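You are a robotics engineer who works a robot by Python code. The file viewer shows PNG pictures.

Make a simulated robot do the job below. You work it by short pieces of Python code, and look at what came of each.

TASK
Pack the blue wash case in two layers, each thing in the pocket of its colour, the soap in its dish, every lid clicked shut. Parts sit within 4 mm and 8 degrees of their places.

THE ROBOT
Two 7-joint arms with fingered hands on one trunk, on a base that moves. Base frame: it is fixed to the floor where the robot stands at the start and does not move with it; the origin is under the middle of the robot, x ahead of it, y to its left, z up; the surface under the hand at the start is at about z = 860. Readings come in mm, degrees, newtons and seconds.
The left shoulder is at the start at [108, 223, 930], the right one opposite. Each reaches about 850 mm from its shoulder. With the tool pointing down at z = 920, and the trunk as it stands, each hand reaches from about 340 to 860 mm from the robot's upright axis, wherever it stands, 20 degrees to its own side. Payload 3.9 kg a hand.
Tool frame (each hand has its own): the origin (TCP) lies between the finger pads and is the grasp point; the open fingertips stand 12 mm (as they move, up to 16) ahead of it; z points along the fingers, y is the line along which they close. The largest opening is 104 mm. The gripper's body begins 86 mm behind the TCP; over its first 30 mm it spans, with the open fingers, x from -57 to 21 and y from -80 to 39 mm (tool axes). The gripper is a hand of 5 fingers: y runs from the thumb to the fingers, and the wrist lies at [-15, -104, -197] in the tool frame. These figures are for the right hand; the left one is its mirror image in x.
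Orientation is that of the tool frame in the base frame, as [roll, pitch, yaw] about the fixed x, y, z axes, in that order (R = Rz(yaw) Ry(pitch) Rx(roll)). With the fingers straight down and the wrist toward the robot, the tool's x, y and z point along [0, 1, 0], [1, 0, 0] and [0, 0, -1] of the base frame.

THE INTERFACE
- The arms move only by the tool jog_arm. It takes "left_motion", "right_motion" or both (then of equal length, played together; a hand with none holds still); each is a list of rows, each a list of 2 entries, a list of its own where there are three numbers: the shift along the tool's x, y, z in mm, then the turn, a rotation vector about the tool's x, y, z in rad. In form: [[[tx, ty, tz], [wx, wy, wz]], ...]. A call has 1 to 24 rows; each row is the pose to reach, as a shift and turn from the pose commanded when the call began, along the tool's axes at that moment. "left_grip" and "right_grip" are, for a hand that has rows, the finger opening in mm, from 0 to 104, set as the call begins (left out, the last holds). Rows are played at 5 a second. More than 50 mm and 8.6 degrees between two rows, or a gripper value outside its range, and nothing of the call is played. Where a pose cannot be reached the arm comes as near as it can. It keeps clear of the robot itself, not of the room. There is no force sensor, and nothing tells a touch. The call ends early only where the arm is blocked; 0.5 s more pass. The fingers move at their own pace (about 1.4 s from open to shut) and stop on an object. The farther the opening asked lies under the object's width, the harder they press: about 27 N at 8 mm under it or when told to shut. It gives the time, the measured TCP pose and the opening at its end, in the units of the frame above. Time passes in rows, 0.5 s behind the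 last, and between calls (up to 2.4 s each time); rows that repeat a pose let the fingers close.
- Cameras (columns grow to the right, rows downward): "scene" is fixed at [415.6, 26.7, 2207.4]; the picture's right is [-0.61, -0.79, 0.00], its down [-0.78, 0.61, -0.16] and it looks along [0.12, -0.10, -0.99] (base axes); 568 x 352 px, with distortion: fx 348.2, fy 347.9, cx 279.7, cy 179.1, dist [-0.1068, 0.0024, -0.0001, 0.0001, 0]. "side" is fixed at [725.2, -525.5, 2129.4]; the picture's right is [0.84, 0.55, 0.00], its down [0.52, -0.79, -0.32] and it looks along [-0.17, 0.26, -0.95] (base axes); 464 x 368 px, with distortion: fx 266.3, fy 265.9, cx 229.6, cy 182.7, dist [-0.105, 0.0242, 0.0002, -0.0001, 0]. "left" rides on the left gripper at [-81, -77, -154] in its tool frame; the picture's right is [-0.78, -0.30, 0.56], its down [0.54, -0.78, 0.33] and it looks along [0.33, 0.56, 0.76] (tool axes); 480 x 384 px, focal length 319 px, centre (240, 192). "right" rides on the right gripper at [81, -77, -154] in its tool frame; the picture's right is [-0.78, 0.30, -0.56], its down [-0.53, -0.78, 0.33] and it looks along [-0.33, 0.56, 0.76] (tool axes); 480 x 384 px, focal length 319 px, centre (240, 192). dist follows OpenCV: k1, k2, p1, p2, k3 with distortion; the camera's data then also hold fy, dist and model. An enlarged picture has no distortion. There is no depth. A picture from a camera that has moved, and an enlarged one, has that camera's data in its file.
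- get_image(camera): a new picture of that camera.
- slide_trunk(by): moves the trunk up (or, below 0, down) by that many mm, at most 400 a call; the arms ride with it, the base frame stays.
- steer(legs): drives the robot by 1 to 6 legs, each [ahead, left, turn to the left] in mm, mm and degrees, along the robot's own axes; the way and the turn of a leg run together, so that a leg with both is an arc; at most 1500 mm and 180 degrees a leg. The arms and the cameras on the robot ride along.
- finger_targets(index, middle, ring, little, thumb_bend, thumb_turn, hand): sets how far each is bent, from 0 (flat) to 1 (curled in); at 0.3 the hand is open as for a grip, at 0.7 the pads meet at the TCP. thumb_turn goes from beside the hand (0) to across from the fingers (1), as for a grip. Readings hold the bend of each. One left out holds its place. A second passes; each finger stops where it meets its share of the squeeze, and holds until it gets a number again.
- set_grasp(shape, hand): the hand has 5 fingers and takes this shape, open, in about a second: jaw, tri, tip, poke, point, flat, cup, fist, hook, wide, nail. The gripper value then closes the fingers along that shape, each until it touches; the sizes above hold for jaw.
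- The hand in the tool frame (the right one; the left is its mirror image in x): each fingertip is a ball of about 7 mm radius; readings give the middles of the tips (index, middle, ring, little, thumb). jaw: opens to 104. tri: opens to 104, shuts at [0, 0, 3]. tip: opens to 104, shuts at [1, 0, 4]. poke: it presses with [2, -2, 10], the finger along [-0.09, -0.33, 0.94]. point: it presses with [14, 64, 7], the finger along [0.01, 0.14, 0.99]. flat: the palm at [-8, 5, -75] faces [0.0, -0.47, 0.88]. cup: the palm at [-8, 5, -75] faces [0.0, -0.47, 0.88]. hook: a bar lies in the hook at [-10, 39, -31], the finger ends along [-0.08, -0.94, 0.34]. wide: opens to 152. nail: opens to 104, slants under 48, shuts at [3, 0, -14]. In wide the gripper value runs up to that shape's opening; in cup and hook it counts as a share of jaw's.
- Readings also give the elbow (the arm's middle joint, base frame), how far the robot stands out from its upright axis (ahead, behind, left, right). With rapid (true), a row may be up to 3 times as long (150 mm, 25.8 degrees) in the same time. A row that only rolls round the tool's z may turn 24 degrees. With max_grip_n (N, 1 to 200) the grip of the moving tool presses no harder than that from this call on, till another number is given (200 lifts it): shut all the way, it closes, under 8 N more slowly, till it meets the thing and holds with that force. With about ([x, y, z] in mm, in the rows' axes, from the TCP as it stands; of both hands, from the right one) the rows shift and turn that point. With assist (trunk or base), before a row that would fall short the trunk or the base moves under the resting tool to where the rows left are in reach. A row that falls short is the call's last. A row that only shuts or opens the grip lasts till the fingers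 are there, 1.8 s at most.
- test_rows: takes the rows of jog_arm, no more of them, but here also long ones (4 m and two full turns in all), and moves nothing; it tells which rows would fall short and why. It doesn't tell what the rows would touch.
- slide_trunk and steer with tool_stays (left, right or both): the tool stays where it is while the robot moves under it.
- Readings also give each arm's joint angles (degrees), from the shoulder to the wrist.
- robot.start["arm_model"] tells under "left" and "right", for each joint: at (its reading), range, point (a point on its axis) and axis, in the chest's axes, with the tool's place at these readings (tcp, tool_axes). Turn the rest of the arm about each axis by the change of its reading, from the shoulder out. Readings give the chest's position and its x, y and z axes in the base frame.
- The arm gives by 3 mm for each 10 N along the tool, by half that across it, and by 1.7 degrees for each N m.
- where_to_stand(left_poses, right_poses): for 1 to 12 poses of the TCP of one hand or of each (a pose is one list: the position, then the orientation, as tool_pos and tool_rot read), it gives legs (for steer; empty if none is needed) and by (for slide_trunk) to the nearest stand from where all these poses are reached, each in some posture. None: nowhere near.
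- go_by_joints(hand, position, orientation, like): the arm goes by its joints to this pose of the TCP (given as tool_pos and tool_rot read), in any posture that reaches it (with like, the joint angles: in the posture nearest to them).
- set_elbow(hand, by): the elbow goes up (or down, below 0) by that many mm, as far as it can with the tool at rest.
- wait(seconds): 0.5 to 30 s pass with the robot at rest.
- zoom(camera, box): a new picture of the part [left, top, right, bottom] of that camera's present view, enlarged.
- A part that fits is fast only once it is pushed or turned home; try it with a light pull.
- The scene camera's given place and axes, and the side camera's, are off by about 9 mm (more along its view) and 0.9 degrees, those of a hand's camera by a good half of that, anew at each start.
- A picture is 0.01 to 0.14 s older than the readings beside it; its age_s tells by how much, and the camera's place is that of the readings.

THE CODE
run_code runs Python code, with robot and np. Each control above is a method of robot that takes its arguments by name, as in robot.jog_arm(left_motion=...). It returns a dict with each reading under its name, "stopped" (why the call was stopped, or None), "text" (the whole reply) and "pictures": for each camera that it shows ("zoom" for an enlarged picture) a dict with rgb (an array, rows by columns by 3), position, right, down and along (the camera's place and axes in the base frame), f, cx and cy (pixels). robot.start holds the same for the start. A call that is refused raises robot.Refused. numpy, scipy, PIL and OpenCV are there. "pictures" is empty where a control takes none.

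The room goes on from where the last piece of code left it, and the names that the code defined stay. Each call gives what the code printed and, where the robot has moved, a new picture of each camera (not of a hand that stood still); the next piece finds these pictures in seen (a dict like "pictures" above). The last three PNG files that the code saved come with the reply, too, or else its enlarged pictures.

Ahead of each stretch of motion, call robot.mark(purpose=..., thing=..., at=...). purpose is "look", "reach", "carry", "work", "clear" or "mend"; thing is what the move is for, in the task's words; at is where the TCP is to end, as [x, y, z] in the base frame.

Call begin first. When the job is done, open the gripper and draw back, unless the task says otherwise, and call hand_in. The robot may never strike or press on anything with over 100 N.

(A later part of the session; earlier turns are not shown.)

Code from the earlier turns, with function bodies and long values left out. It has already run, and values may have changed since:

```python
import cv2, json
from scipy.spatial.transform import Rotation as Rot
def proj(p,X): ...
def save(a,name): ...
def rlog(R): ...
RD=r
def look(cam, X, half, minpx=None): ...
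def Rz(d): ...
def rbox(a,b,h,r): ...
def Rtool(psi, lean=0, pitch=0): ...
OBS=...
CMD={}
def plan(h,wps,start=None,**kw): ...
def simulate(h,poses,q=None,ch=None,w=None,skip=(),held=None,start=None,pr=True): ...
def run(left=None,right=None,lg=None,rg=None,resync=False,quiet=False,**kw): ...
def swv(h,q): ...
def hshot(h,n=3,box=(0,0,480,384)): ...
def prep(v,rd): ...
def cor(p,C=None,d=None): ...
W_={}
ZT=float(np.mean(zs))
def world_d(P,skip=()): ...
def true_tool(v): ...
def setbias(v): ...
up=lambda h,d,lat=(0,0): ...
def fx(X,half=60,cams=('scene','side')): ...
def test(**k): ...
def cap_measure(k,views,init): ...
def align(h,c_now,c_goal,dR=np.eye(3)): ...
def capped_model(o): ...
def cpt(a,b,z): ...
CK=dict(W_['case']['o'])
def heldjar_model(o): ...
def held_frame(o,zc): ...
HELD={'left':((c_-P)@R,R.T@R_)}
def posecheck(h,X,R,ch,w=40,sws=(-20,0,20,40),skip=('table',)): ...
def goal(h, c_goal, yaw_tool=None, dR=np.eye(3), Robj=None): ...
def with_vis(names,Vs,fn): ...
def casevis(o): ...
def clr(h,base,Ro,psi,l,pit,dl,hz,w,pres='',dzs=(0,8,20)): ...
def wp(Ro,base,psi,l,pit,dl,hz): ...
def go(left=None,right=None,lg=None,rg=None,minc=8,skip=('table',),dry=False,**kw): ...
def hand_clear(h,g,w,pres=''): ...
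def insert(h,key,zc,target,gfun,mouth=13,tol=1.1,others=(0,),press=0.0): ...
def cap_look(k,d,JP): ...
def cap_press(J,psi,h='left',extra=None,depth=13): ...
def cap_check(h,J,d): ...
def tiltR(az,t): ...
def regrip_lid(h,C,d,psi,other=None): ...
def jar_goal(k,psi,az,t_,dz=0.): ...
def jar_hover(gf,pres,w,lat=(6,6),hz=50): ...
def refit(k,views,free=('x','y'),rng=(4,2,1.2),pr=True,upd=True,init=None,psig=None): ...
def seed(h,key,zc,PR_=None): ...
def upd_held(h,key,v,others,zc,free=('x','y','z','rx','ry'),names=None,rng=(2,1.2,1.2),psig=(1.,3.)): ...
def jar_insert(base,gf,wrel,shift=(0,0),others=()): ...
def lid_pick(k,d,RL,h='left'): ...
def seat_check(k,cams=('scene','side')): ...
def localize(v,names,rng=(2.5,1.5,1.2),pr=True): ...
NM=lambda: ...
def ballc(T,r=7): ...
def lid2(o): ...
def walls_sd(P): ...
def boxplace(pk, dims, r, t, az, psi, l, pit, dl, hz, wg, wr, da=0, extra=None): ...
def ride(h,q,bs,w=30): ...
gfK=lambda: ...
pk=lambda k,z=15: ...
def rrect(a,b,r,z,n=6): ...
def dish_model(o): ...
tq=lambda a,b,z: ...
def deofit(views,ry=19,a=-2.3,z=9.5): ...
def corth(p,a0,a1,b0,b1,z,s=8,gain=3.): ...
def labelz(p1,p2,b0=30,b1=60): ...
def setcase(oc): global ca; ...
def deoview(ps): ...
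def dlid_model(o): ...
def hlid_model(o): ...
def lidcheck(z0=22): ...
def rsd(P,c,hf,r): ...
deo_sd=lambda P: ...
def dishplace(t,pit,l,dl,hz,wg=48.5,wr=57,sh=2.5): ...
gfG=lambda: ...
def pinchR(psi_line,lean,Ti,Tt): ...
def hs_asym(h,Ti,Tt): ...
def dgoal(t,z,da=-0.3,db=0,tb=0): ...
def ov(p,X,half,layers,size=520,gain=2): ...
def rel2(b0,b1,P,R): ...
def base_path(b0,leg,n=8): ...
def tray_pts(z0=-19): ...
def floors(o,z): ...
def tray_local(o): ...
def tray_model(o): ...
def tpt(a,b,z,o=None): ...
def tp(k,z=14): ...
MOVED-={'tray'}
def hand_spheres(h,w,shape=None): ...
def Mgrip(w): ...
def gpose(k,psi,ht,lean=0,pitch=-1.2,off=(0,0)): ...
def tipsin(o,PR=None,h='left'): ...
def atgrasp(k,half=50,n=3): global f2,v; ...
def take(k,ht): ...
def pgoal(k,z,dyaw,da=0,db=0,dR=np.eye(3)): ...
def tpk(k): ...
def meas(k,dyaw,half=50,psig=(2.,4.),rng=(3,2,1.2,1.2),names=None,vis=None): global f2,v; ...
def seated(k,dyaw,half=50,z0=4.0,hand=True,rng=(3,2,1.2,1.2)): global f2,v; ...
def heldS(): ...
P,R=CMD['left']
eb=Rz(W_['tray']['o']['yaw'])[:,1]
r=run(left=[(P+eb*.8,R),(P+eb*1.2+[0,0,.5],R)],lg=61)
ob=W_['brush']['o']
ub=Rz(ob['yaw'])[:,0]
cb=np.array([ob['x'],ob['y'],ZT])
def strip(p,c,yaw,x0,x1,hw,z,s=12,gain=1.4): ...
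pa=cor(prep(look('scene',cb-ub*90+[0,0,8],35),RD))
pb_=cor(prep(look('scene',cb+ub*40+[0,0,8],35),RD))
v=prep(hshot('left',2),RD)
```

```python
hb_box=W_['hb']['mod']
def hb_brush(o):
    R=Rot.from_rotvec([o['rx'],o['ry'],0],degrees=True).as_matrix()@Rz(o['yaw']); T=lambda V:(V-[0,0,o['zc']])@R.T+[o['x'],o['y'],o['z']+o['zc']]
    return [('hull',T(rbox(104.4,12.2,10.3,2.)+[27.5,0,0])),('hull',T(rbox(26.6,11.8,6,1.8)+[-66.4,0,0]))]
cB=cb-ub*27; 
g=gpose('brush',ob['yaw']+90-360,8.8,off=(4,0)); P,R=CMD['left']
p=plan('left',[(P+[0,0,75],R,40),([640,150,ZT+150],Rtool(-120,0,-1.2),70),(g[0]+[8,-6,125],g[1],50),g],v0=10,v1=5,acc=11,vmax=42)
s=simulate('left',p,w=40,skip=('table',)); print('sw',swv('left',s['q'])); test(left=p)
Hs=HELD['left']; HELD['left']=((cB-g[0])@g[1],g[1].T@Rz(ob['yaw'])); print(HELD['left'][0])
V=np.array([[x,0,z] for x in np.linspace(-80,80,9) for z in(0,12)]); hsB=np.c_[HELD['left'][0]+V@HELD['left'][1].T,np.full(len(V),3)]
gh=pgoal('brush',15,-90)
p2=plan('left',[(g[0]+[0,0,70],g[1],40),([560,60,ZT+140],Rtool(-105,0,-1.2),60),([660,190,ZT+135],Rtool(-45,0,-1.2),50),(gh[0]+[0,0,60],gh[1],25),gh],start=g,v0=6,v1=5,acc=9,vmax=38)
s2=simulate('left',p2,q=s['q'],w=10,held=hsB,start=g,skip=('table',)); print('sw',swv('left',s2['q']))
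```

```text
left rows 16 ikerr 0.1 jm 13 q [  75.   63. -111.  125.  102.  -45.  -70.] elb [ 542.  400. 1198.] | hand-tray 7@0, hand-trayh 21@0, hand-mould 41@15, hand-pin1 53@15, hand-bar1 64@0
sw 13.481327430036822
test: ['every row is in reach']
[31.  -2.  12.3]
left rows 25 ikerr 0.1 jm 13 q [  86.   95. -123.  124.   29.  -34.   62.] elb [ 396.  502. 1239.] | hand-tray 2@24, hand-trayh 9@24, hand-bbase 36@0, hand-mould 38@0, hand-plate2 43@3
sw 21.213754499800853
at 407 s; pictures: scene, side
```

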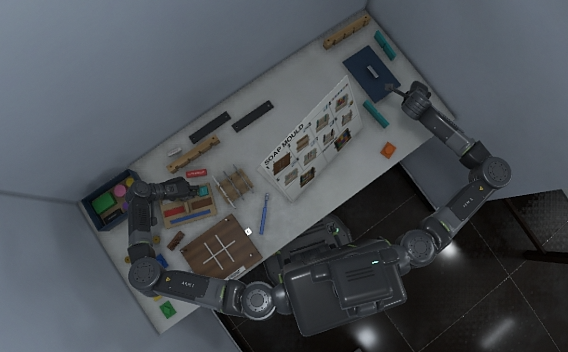

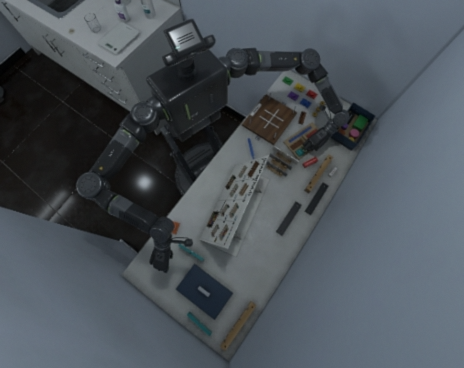

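```python
localize(v,NM()); setbias(v); P,R=CMD['left']
p=plan('left',[(P+[0,0,75],R,40),([640,150,ZT+150],Rtool(-120,0,-1.2),70),(g[0]+[8,-6,125],g[1],50),(g[0]+[0,0,50],g[1])],v0=10,v1=12,acc=11,vmax=42)
robot.mark(purpose='reach',thing='toothbrush',at=g[0].round(1).tolist())
r=go(left=p)
v=prep(hshot('left',2),RD); localize(v,NM()); setbias(v); save(v['rgb']*1.3,'h2.png')
r=go(left=plan('left',[(g[0]+[0,0,1],g[1])],v0=12,v1=4,acc=7),lg=26,max_grip_n=10); atgrasp('brush',60)
```

```text
left loc ['paste', 'balm', 'black2', 'tray', 'clid', 'bar1'] n 888 med 0.19 true [737.5 234.4 883.7] -cmd [-0.1 -0.3 -0.6] [ 0.2 -0.2  0.1] -read [-0.3 -0.1 -0.6]
left rows 14 ikerr 0.1 jm 12 q [  81.   66. -109.  130.  105.  -51.  -66.] elb [ 535.  412. 1218.] | hand-tray 6@0, hand-trayh 26@0, hand-pin1 53@8, hand-mould 55@13, hand-bar1 64@0
t 411.2 left [475.5, 61.7, 926.1] err [ 1.4 -0.6  2.7] [-0.1  0.1  0.3] w 61.5 q [  82.   66. -109.  130.  107.  -51.  -66.] elb [ 532.  413. 1219.] chest z 1246.4
left loc ['tO', 'brush'] n 161 med 0.19 true [474.5  61.4 925.6] -cmd [ 0.4 -0.9  2.2] [0.  0.2 0.2] -read [-1.  -0.3 -0.5]
left rows 5 ikerr 0.1 jm 14 q [  76.   63. -112.  125.  102.  -45.  -70.] elb [ 541.  400. 1198.] | hand-mould 36@4, hand-pin1 54@4, hand-plateW 65@4, arm-pin1 66@4, hand-board 67@4
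t 412.6 left [473.8, 62.1, 874.3] err [-0.3 -0.2 -0.1] [-0.1  0.1  0.2] w 25.7 q [  76.   63. -112.  125.  103.  -45.  -70.] elb [ 542.  401. 1199.] chest z 1245.4
left loc ['tO'] n 66 med 0.11 true [474.1  62.  874.4] -cmd [-0.  -0.3  0. ] [0.  0.  0.1] -read [ 0.3 -0.1  0.1]
brush {'x': 478.0, 'y': 60.7, 'yaw': 134.2} moved [-0.2, 0.0, 0.3] n [31, 32, 63] med 0.12 inl 0.98
tips [[13.0, 21.5, 9.6], [-5.2, 21.4, 9.4], [3.1, -18.1, 10.4]]
at 413 s; pictures: scene, left, side, h2.png, h.png
```

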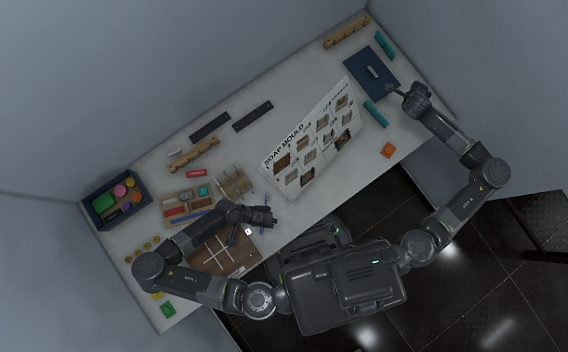

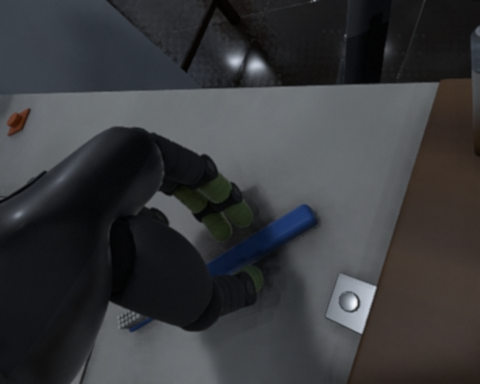

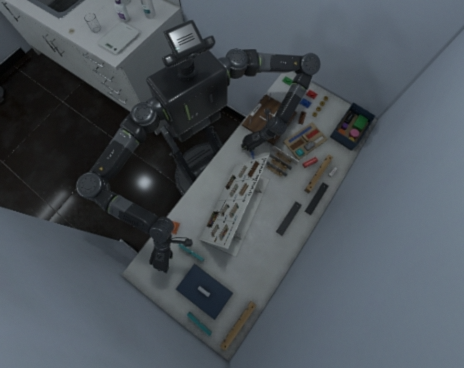

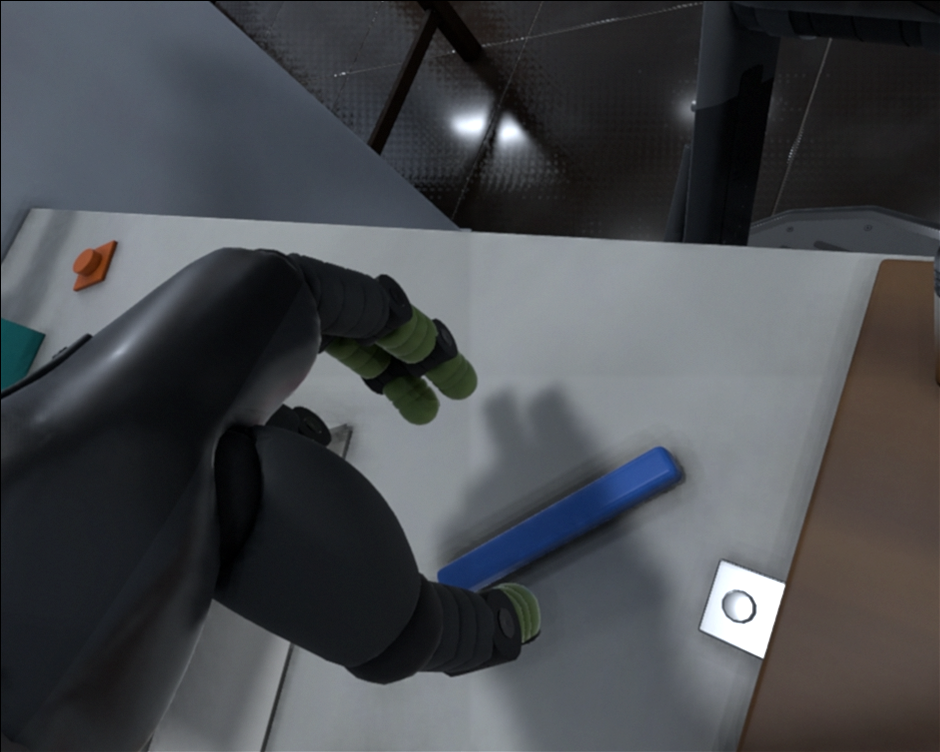

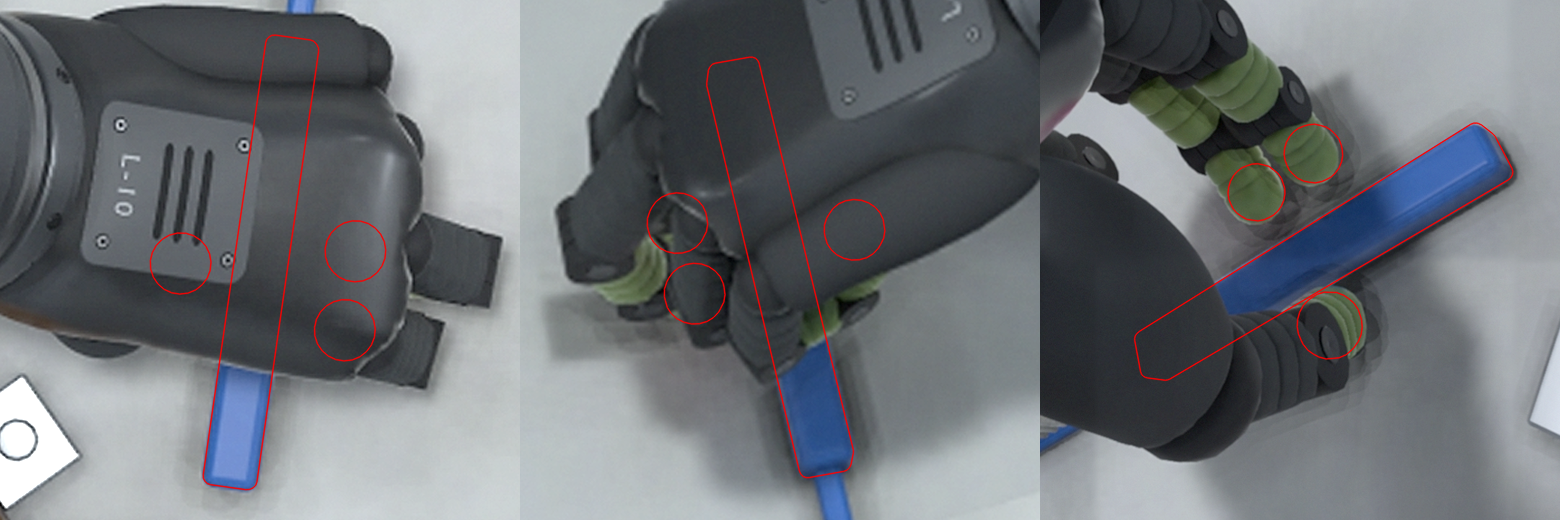

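```python
g=gpose('brush',ob['yaw']+90-360,8.6,pitch=-2.2,off=(4,0))
r=run(left=[g,g,g],lg=0,max_grip_n=10); print(r['left_fingertips'])
v=prep(hshot('left',3),RD); f2=fx(cB+[0,0,8],90); localize(v,['tO']); 
W_['hb']['mod']=hb_brush; W_['hb']['vis']=None; W_['hb']['o'].update(x=cB[0],y=cB[1],z=ZT,rx=0,ry=0,yaw=ob['yaw'],zc=8,a=159.4,b=12.2,h=10.3)
o=refit('hb',f2+[v],free=('x','y','z','rx','ry','yaw'),rng=(3,2,1.2,1.2),psig=(3,4)); print(tipsin(o))
T=CMD['left'][0]+np.array(RD['left_fingertips'])[[0,1,4]]@CMD['left'][1].T
save(np.hstack([ov(p_,cB+[0,0,8],90,[(hb_brush(o)+ballc(T),(255,0,0))],600,1.5) for p_ in f2+[v]]),'h.png')
```

```text
t 413.8 left [474.1, 62.0, 871.5] err [ 0.1 -0.4 -1.7] [ 0.  -0.  -0.4] w 10.5 q [  76.   63. -112.  124.  105.  -45.  -73.] elb [ 539.  401. 1198.] chest z 1245.3
[[-8.4, 10.3, 4.0], [8.6, 10.1, 3.6], [24.9, -7.1, -57.7], [36.7, -7.8, -62.6], [-0.2, -13.5, 2.0]]
left loc ['tO'] n 65 med 0.09 true [474.2  62.5 872.6] -cmd [ 0.2  0.1 -0.6] [-0.  -0.  -0.4] -read [0.1 0.5 1.1]
hb {'x': 497.2, 'y': 41.8, 'z': 860.3, 'rx': -1.1, 'ry': 1.8, 'yaw': 133.3} moved [0.3, 0.6, -0.8, -1.1, 1.8, -0.7] n [68, 47, 72] med 0.25 inl 0.76
[[39.1, 13.3, 9.3], [22.1, 12.9, 9.7], [31.2, -10.6, 10.4]]
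at 414 s; pictures: scene, left, side, h.png
```

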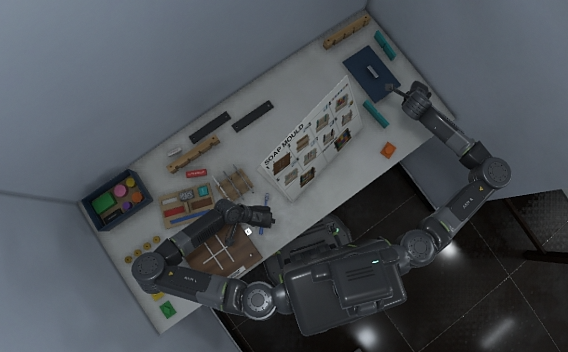

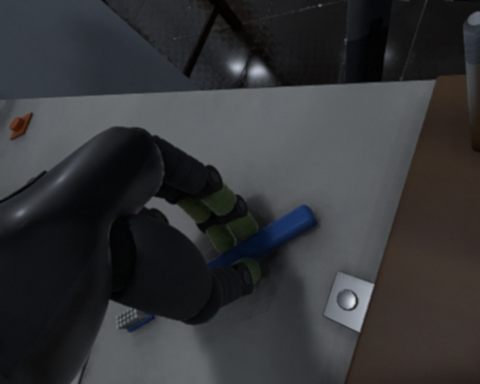

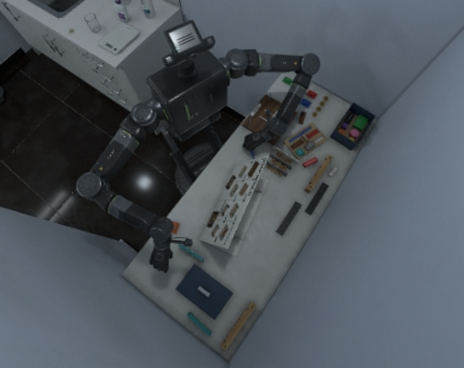

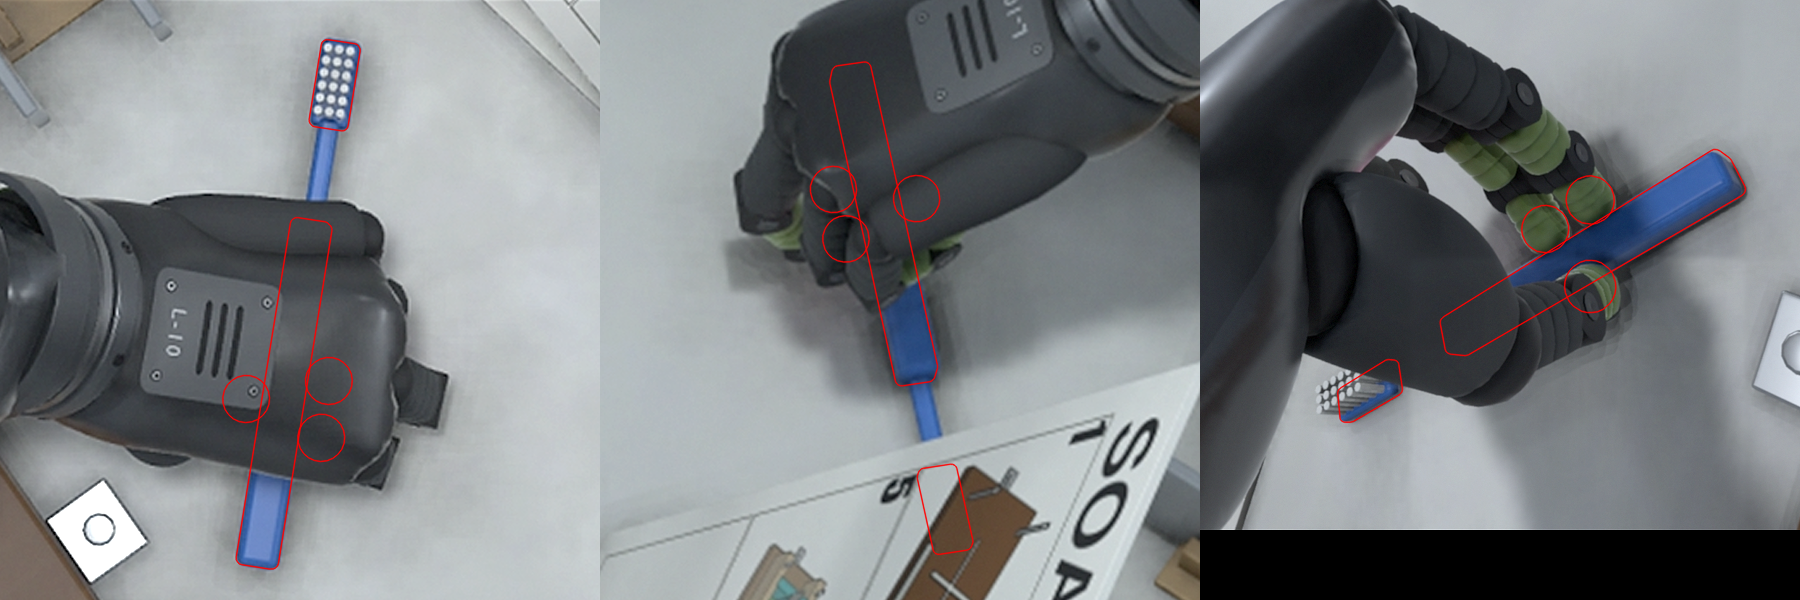

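```python
P,R=true_tool(v); o.update(z=ZT,rx=0,ry=0); c_,R_=held_frame(o,8); HELD['left']=((c_-P)@R,R.T@R_); MOVED.add('brush'); setbias(v)
robot.mark(purpose='carry',thing='toothbrush',at=pgoal('brush',9,-90)[0].round(1).tolist())
r=run(left=[up('left',d) for d in(1.5,4,9,17,28)]); print(r['left_fingertips'])
seed('left','hb',8); v=prep(hshot('left',3),RD); f2=fx(cB+[0,0,35],90)
o=upd_held('left','hb',v,f2,8,free=('x','y','z','rx','ry','yaw'),rng=(3,2,1.2,1.2),psig=(2,4),names=['tO']); print(tipsin(o))
T=CMD['left'][0]+np.array(RD['left_fingertips'])[[0,1,4]]@CMD['left'][1].T
save(np.hstack([ov(p_,cB+[0,0,35],90,[(hb_brush(o)+ballc(T),(255,0,0))],600,1.5) for p_ in f2+[v]]),'h.png')
```

```text
t 415.3 left [475.0, 63.1, 899.8] err [ 0.8  0.6 -0.8] [ 0.   0.  -0.1] w 10.2 q [  79.   65. -110.  127.  106.  -49.  -70.] elb [ 534.  409. 1208.] chest z 1245.4
[[-8.4, 10.3, 4.0], [8.7, 9.2, 3.0], [25.0, -5.0, -64.6], [37.2, -5.1, -70.0], [-0.2, -13.5, 2.0]]
left loc ['tO'] n 61 med 0.11 true [474.2  62.9 900.9] -cmd [0.  0.4 0.3] [0. 0. 0.] -read [-0.8 -0.2  1.1]
hb {'x': 497.7, 'y': 42.2, 'z': 889.6, 'rx': -1.7, 'ry': 1.6, 'yaw': 134.3} moved [0.5, -0.1, 0.2, -1.7, 1.6, 1.1] n [66, 42, 72] med 0.10 inl 0.86
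held in tool [31.2 -2.8 11.3] was [30.7 -2.8 11.5]
[[39.8, 12.7, 7.7], [22.6, 11.7, 8.7], [31.2, -11.1, 8.8]]
at 415 s; pictures: scene, left, side, h.png
```

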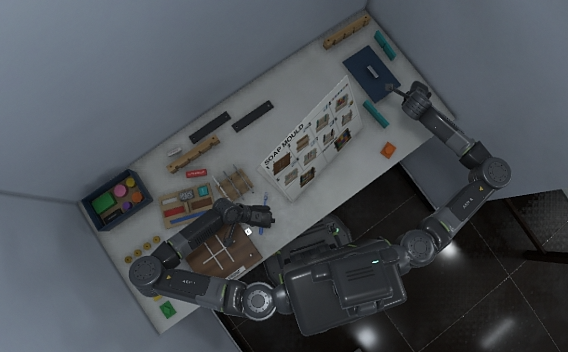

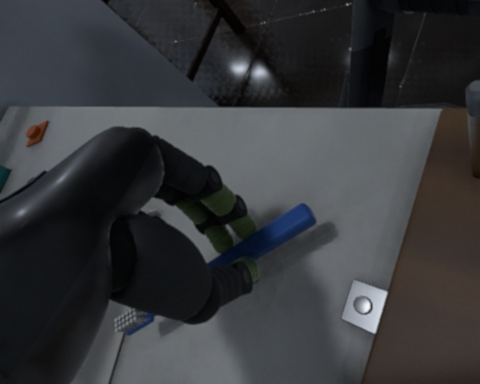

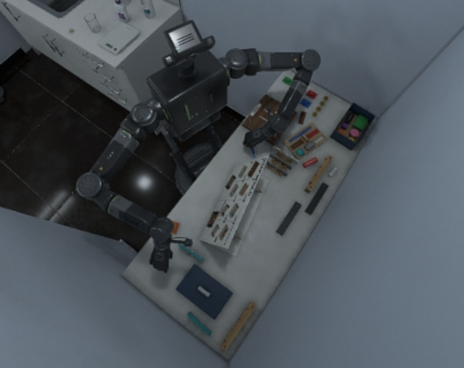

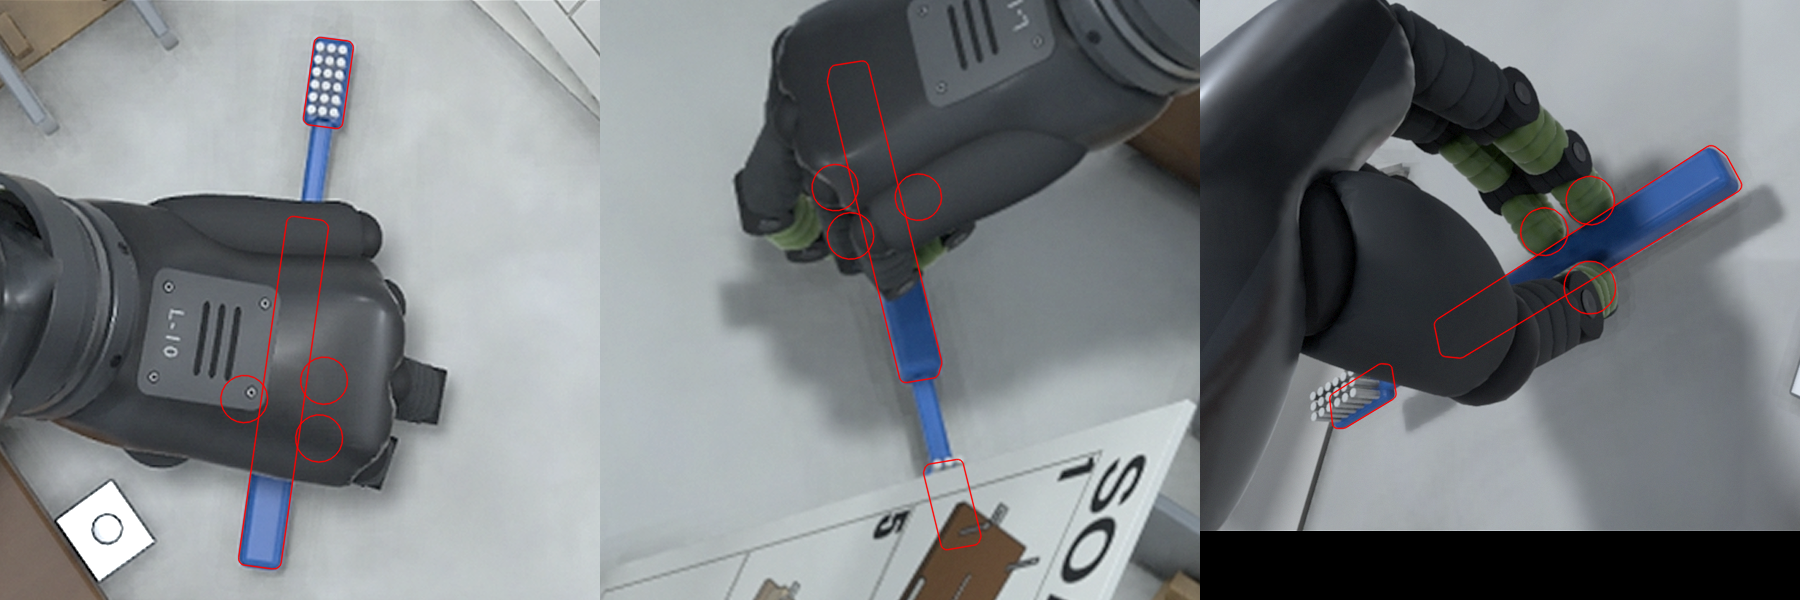

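```python
def noroll():
    o=W_['hb']['o']; u=Rz(o['yaw'])[:,0]; rv=np.array([o['rx'],o['ry'],0]); rv=rv-u*(rv@u); c_,R_=held_frame({**o,'rx':rv[0],'ry':rv[1]},o['zc']); P,R=CMD['left']; HELD['left']=((c_-P)@R,R.T@R_)
noroll(); hsB=np.c_[HELD['left'][0]+V@HELD['left'][1].T,np.full(len(V),3)]
gh=pgoal('brush',16,-90,da=-1)
p2=plan('left',[up('left',55)+(40,),([560,66,ZT+142],Rtool(-105,0,-2),60),([660,190,ZT+135],Rtool(-45,0,-2),50),(gh[0]+[0,0,60],gh[1],25),gh],v0=10,v1=5,acc=9,vmax=38)
s2=simulate('left',p2,w=10,held=hsB,skip=('table',))
r=run(left=p2); print(r['left_fingertips']); meas('brush',-90,half=90)
```

```text
left rows 24 ikerr 0.1 jm 13 q [  88.   96. -124.  125.   29.  -33.   61.] elb [ 390.  504. 1235.] | hand-tray 3@23, hand-trayh 9@23, hand-mould 40@0, hand-plate2 45@0, hand-bbase 46@0
t 420.5 left [653.0, 245.7, 888.4] err [-0.3  0.7 -0.1] [-0.2 -0.1  0. ] w 10.1 q [  86.   96. -123.  124.   28.  -32.   62.] elb [ 390.  501. 1236.] chest z 1247.6
[[-9.3, 9.1, 4.1], [9.3, 9.6, 3.1], [25.8, -4.0, -64.9], [36.4, -5.4, -71.1], [1.1, -14.0, 2.4]]
left loc ['paste', 'balm', 'case', 'tray', 'bar1'] n 692 med 0.19 true [653.3 245.6 888.1] -cmd [ 0.1  0.6 -0.3] [-0.2 -0.2  0. ] -read [ 0.3 -0.1 -0.3]
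hb {'x': 662.7, 'y': 276.3, 'z': 878.2, 'rx': 2.5, 'ry': 4.6, 'yaw': -112.3} moved [0.1, 0.9, 1.5, 2.7, 4.8, -0.9] n [67, 58, 64] med 0.19 inl 0.75
held in tool [32.1 -4.1  9.7] was [31.2 -3.2 11.2]
off [-2.1  1.5 17.1] rot [ 0.5  5.2 -0.9] tips [[-34.8, -38.4, 23.4], [-34.1, -19.8, 24.4], [-57.8, -27.7, 24.1]]
at 421 s; pictures: scene, left, side, h.png
```

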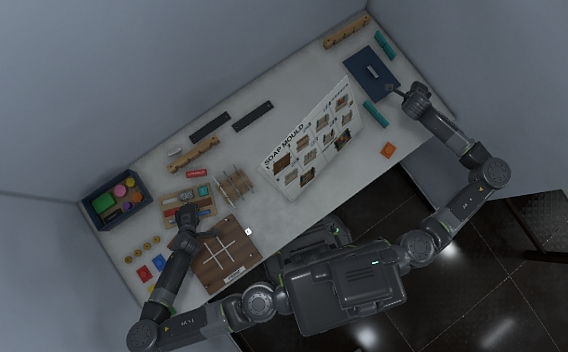

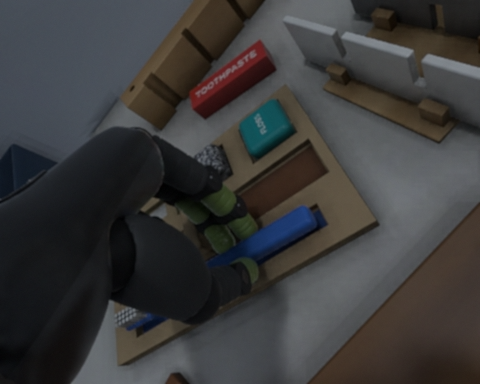

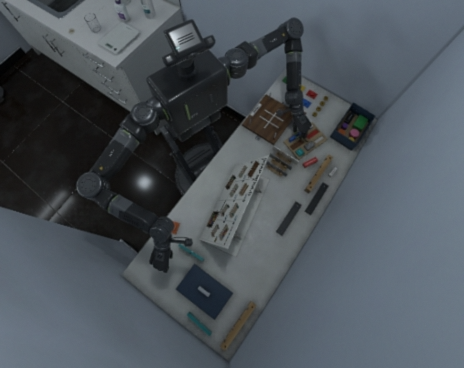

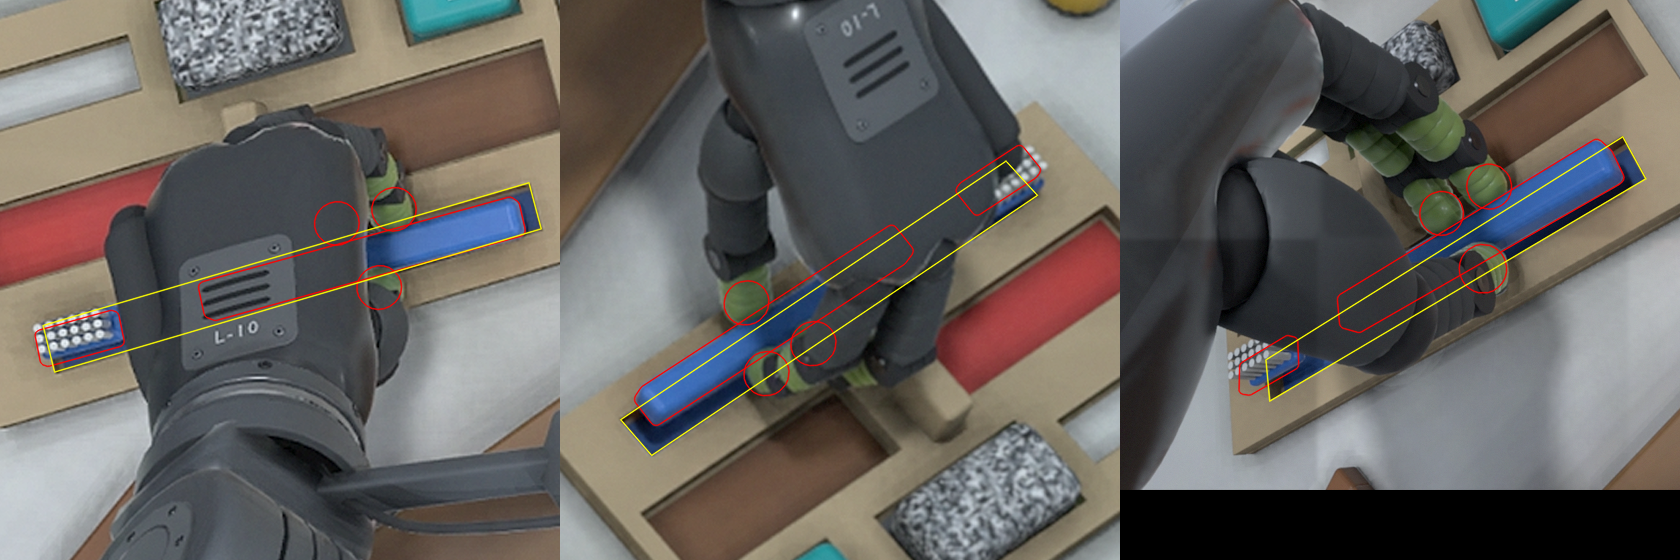

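```python
def hb_brush(o):
    R=Rot.from_rotvec([o['rx'],o['ry'],0],degrees=True).as_matrix()@Rz(o['yaw']); T=lambda V:(V-[0,0,o['zc']])@R.T+[o['x'],o['y'],o['z']+o['zc']]
    return [('hull',T(rbox(104.4,12.2,10.3,2.)+[27.5,0,0])),('hull',T(np.vstack([rbox(26.6,11.8,o['hh'],1.5)+[-66.4,0,0],rbox(21.8,9.6,o['bh'],.8)+[-67.2,0,0]])))]
W_['hb']['mod']=hb_brush; W_['hb']['o'].update(hh=5,bh=15)
t=W_['tray']['o']; Xh=tpt(t['brusha'],t['brushb']+66,24); Xt=tpt(t['brusha'],t['brushb']-62,22)
fh=fx(Xh,30); ft=fx(Xt,30); vh=prep(look('left',Xh,30),RD); vh['d']=v['d'].copy(); vt=prep(look('left',Xt,30),RD); vt['d']=v['d'].copy()
o=refit('hb',fh+ft+[vh,vt],free=('x','y','z','rx','ry','yaw','bh'),rng=(2,1.2,1.2),psig=(2,3)); c_,R_=held_frame(o,8); Rt=Rz(t['yaw'])
print(((c_-tpt(t['brusha'],t['brushb'],0))@Rt).round(1),np.degrees(rlog(Rt.T@R_@Rz(90))).round(1))
L_=[(hb_brush(o),(255,0,0)),(tpk('brush'),(255,255,0))]
save(np.vstack([np.hstack([ov(p_,Xh,26,L_,480,1.6) for p_ in fh+[vh]]),np.hstack([ov(p_,Xt,26,L_,480,1.6) for p_ in ft+[vt]])]),'h.png')
```

```text
hb {'x': 663.5, 'y': 276.2, 'z': 877.1, 'rx': 0.1, 'ry': -0.5, 'yaw': -113.0, 'bh': 15.7} moved [0.8, -0.1, -1.1, -2.3, -5.1, -0.7, 0.7] n [24, 14, 48, 54, 15, 53] med 0.18 inl 0.85
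[-0.6  1.7 16. ] [ 0.3 -0.4 -1.6]
at 421 s; pictures: h.png
```

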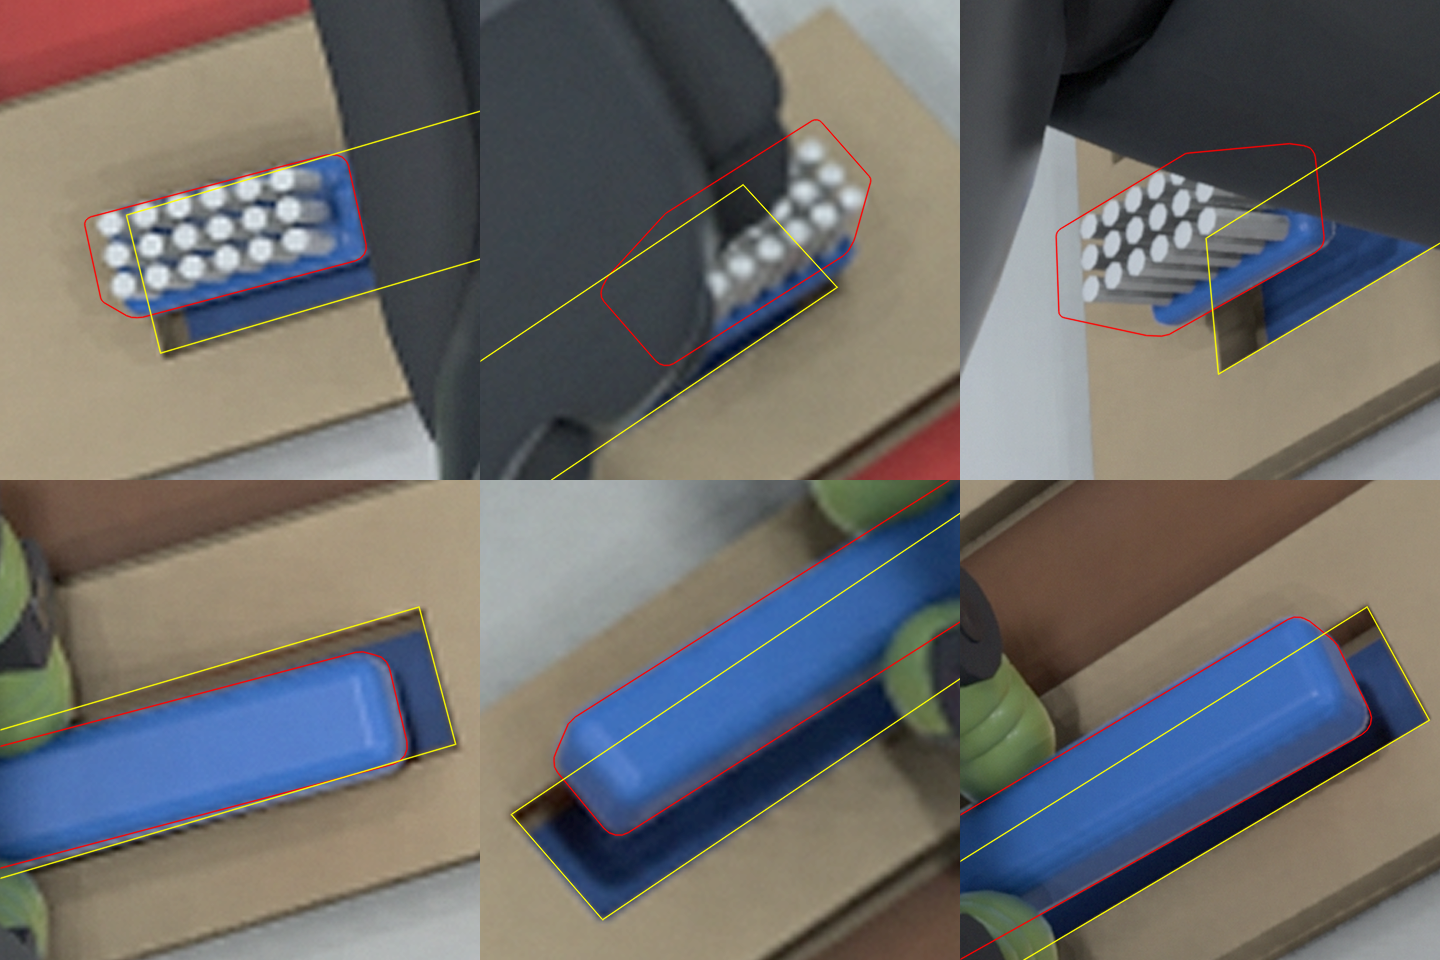

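```python
noroll()
def measbrush(z,psig=(1,2),upd=True):
    global v,o
    t=W_['tray']['o']; Xh=tpt(t['brusha'],t['brushb']+66,z+8); Xt=tpt(t['brusha'],t['brushb']-62,z+6)
    v=prep(hshot('left',2),RD); with_vis(NM(),[hb_brush(W_['hb']['o'])[0][1]],lambda:localize(v,NM())); setbias(v)
    if upd: seed('left','hb',8,CMD['left'])
    fh=fx(Xh,30); ft=fx(Xt,30); vh=prep(look('left',Xh,30),RD); vh['d']=v['d'].copy(); vt=prep(look('left',Xt,30),RD); vt['d']=v['d'].copy()
    o=refit('hb',fh+ft+[vh,vt],free=('x','y','z','rx','ry','yaw'),rng=(2,1.2,1.2),psig=psig); c_,R_=held_frame(o,8); Rt=Rz(t['yaw'])
    print(((c_-tpt(t['brusha'],t['brushb'],0))@Rt).round(1),np.degrees(rlog(Rt.T@R_@Rz(90))).round(1),tipsin(t))
    if upd: noroll()
    L_=[(hb_brush(o),(255,0,0)),(tpk('brush'),(255,255,0))]
    save(np.vstack([np.hstack([ov(p_,Xh,26,L_,440,1.6) for p_ in fh+[vh]]),np.hstack([ov(p_,Xt,26,L_,440,1.6) for p_ in ft+[vt]])]),'h.png')
r=run(left=[pgoal('brush',14.5,-90),pgoal('brush',12,-90),pgoal('brush',10.2,-90)]); measbrush(10)
```

```text
t 421.4 left [654.8, 242.4, 882.3] err [ 0.6 -1.2 -0.2] [ 0.2 -0.1 -0.1] w 10.0 q [  86.   94. -124.  124.   24.  -33.   67.] elb [ 396.  503. 1237.] chest z 1247.6
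left loc ['paste', 'case', 'tray', 'bar1'] n 670 med 0.20 true [654.4 243.  882.3] -cmd [ 0.3 -0.5 -0.2] [ 0.3 -0.2 -0. ] -read [-0.4  0.6 -0. ]
hb {'x': 663.7, 'y': 273.7, 'z': 870.1, 'rx': -2.8, 'ry': -1.3, 'yaw': -112.0} moved [-0.1, -0.2, -1.2, -3.1, -1.1, -0.5] n [23, 15, 48, 54, 16, 54] med 0.13 inl 0.83
[ 0.8 -0.9  9. ] [-2.1 -2.3 -0.5] [[-33.5, -40.1, 19.0], [-31.8, -21.4, 17.4], [-55.9, -30.0, 18.2]]
at 421 s; pictures: scene, left, side, h.png
```

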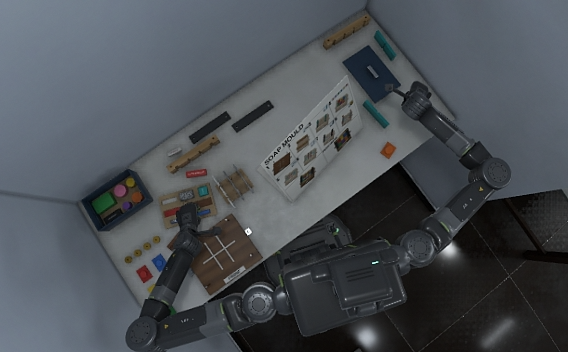

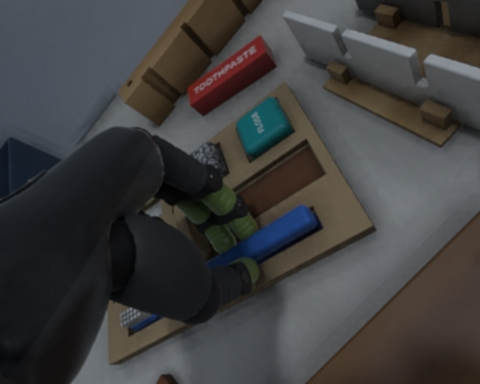

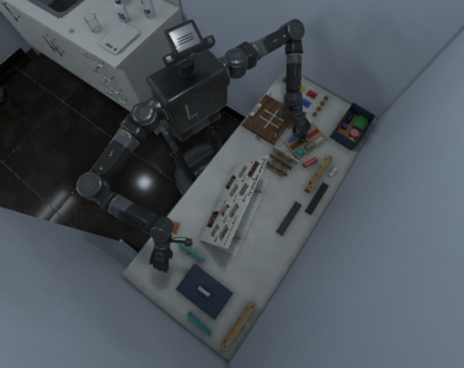

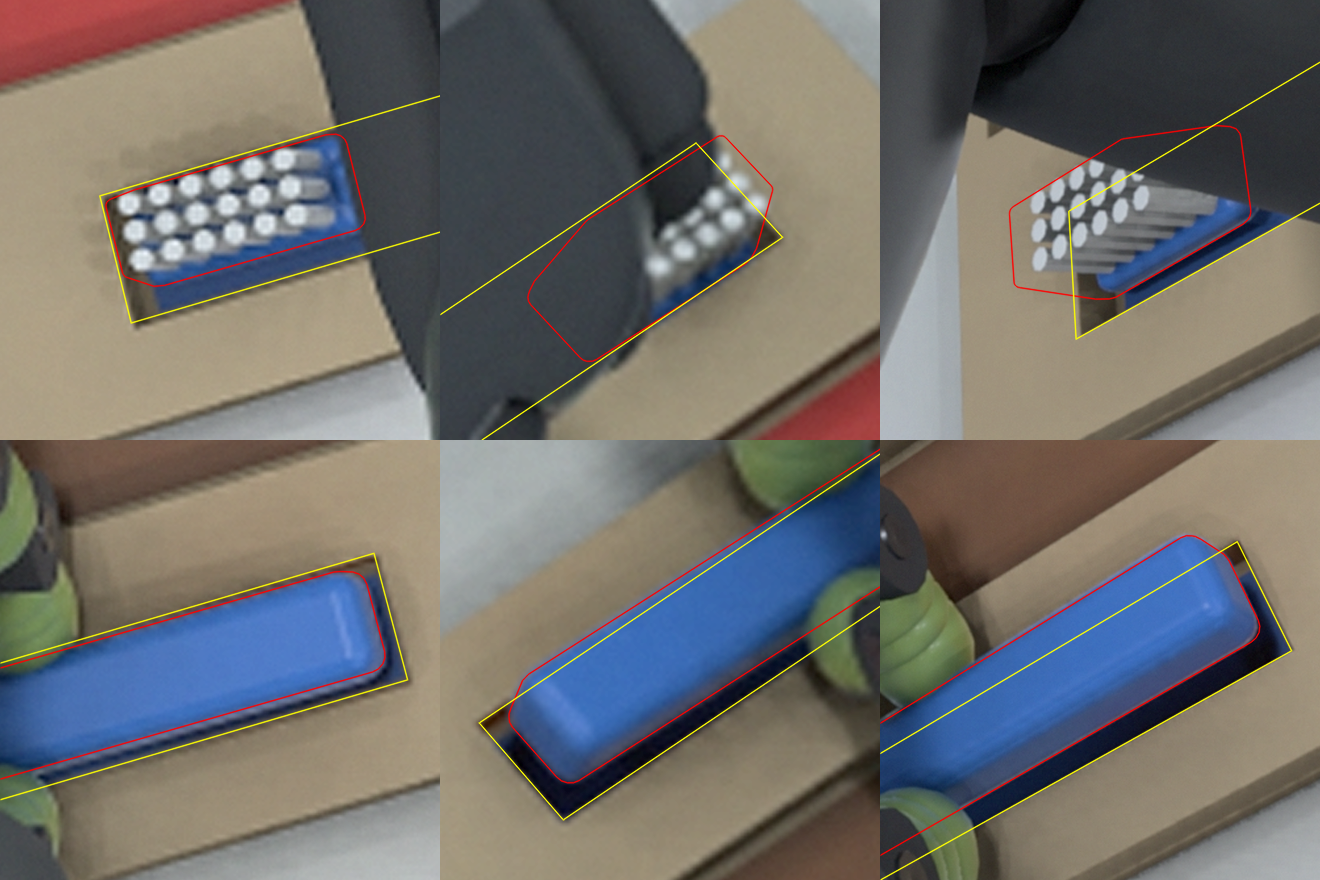

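```python
P,R=CMD['left']; ea=Rz(t['yaw'])[:,0]; robot.mark(purpose='clear',thing='toothbrush',at=(P+[0,0,50]).round(1).tolist())
r=run(left=[(P+eb*.5-ea*.3,R),(P+eb*.6-ea*.4,R)],lg=20); print(r['left_fingertips'])
c0=tpt(t['brusha'],t['brushb'],4); W_['hb']['o'].update(x=c0[0],y=c0[1],z=c0[2],rx=0,ry=0,yaw=t['yaw']-90); W_['hb']['vis']=lambda o:(lambda p,X,ci:X[:,2]>ZT+10)
measbrush(4,psig=(3,4),upd=False); W_['hb']['vis']=None
```

```text
t 423.1 left [653.6, 243.7, 881.4] err [-0.7 -0.1 -0.9] [-0.   0.2 -0. ] w 19.9 q [  86.   94. -124.  124.   24.  -33.   67.] elb [ 396.  501. 1234.] chest z 1247.5
[[-9.3, 15.7, 4.1], [9.0, 15.9, 4.7], [24.9, -4.6, -63.6], [37.0, -6.8, -70.1], [1.1, -18.8, 3.1]]
left loc ['paste', 'case', 'tray', 'bar1'] n 618 med 0.19 true [652.6 244.3 882.4] -cmd [-1.7  0.6  0.1] [ 0.   0.1 -0. ] -read [-1.   0.6  1. ]
hb {'x': 664.5, 'y': 272.9, 'z': 864.4, 'rx': -1.1, 'ry': -2.7, 'yaw': -111.9} moved [1.0, -1.6, -0.7, -1.1, -2.7, -0.4] n [18, 16, 24, 34, 5, 29] med 0.10 inl 0.95
[ 2.  -1.1  3.3] [-0.  -2.9 -0.4] [[-28.2, -39.5, 17.9], [-28.2, -21.2, 17.3], [-62.9, -29.5, 17.4]]
at 423 s; pictures: scene, left, side, h.png
```

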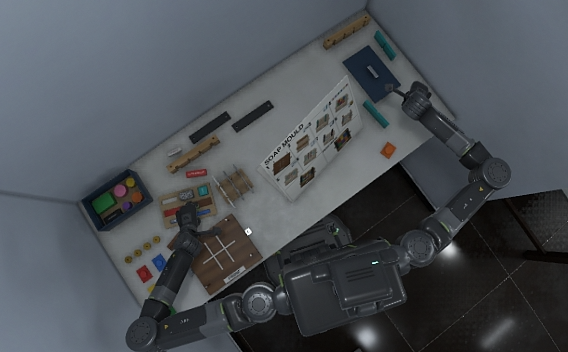

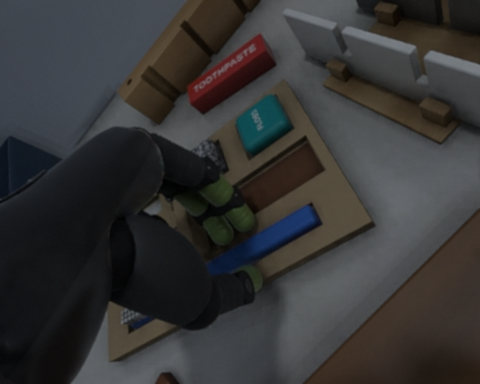

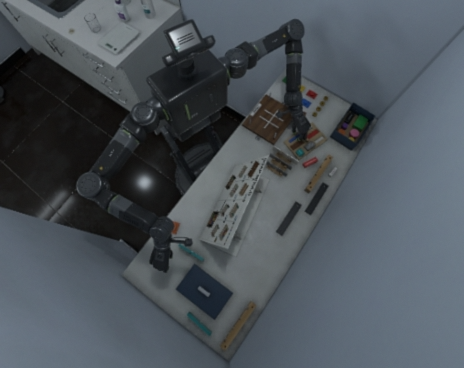

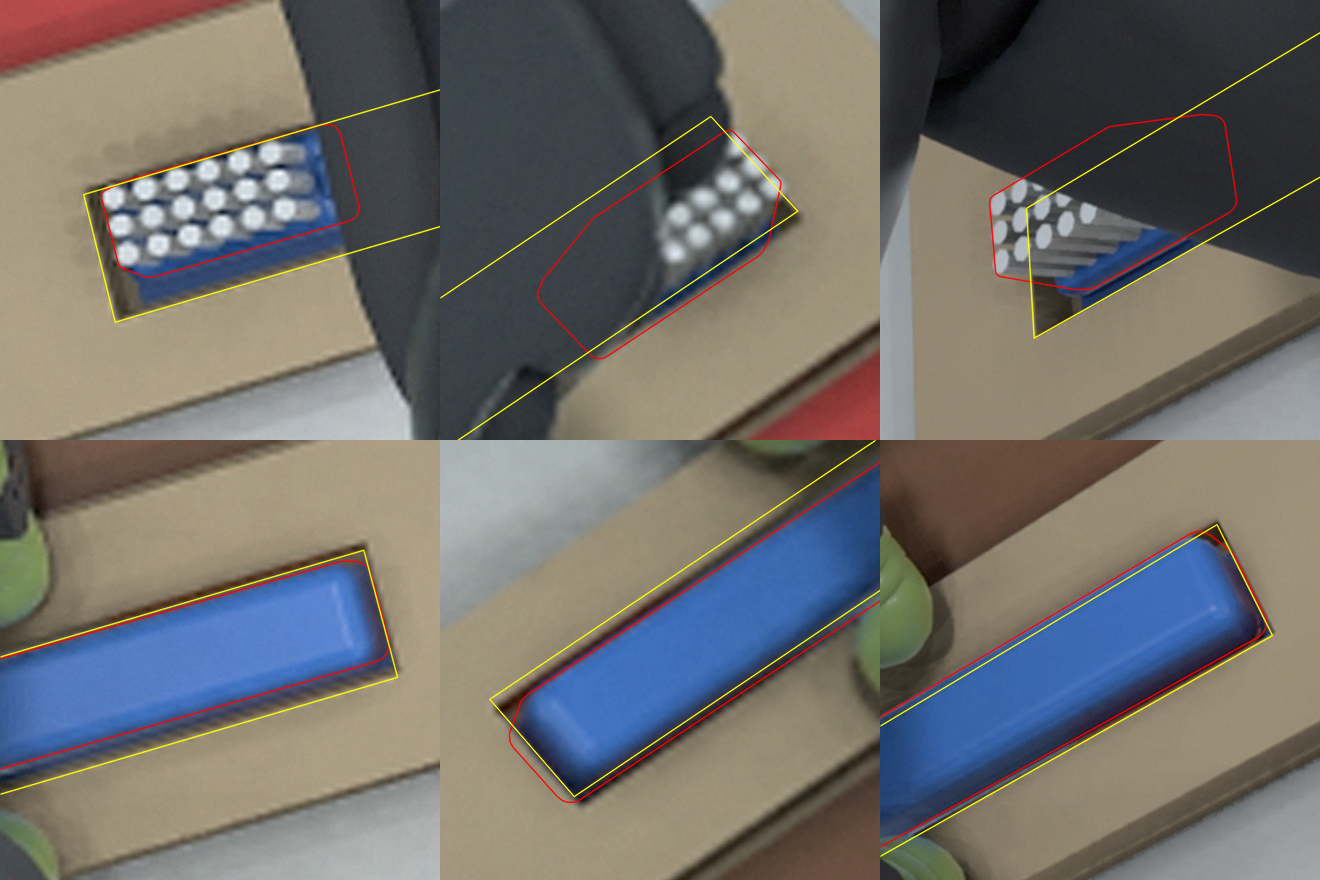

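```python
W_['hb']['mod']=hb_box
OBS['bar1']=([850.4,117.7,ZT+22.3],[113.8,13.1,22.3],86.7)
for k,(da,db,yw) in dict(caseF=(68.3,0,0),caseN=(-68.3,0,0),caseL=(0,108.5,0),caseR=(0,-108.5,0)).items(): OBS[k]=(cpt(da,db,40),OBS[k][1],CK['yaw'])
def hclear(g,w,n=3,skip=('table',)):
    S=hand_spheres('left',w); D=world_d(g[0]+S[:,:3]@g[1].T,skip); ks=sorted(D,key=lambda k:(D[k]-S[:,3]).min())[:n]; return [(k,round(float((D[k]-S[:,3]).min()),1),int((D[k]-S[:,3]).argmin())) for k in ks]
for ln in(0,-10,10):
  for pt in(-1.2,4,8):
    g=gpose('balm',-10.7,11.5,lean=ln,pitch=pt); HELD['left']=(([910.4,175.1,ZT]-g[0])@g[1],g[1].T@Rz(79.3))
    print(ln,pt,hclear(g,25,2),'|',hclear(pgoal('balm',7,90),23,3,('table','tray')))
```

```text
0 -1.2 [('bar1', 1.3, 19), ('wallB', 15.0, 36)] | [('caseR', 6.1, 57), ('caseN', 6.1, 57), ('trayh', 49.0, 16)]
0 4 [('bar1', 5.6, 19), ('wallB', 10.2, 74)] | [('caseR', 7.1, 57), ('caseN', 7.1, 57), ('trayh', 49.3, 16)]
0 8 [('wallB', 4.3, 74), ('bar1', 7.9, 18)] | [('caseR', 8.4, 57), ('caseN', 8.4, 57), ('trayh', 49.6, 16)]
-10 -1.2 [('bar1', 0.3, 19), ('wallB', 16.0, 36)] | [('caseR', 17.0, 56), ('caseN', 17.0, 56), ('trayh', 45.4, 17)]
-10 4 [('bar1', 4.5, 19), ('wallB', 12.1, 74)] | [('caseR', 17.7, 56), ('caseN', 17.7, 56), ('trayh', 46.0, 17)]
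-10 8 [('wallB', 5.9, 74), ('bar1', 7.2, 18)] | [('caseR', 18.8, 56), ('caseN', 18.8, 56), ('trayh', 46.4, 17)]
10 -1.2 [('bar1', 2.0, 19), ('wallB', 14.0, 36)] | [('caseR', -5.6, 58), ('caseN', -5.6, 58), ('trayh', 51.2, 14)]
10 4 [('bar1', 6.2, 19), ('wallB', 8.6, 74)] | [('caseR', -5.5, 58), ('caseN', -5.5, 58), ('trayh', 51.2, 14)]
10 8 [('wallB', 3.3, 74), ('bar1', 8.6, 18)] | [('caseR', -4.6, 58), ('caseN', -3.4, 58), ('trayh', 51.3, 13)]
at 423 s; pictures: none, as the robot has not moved
```

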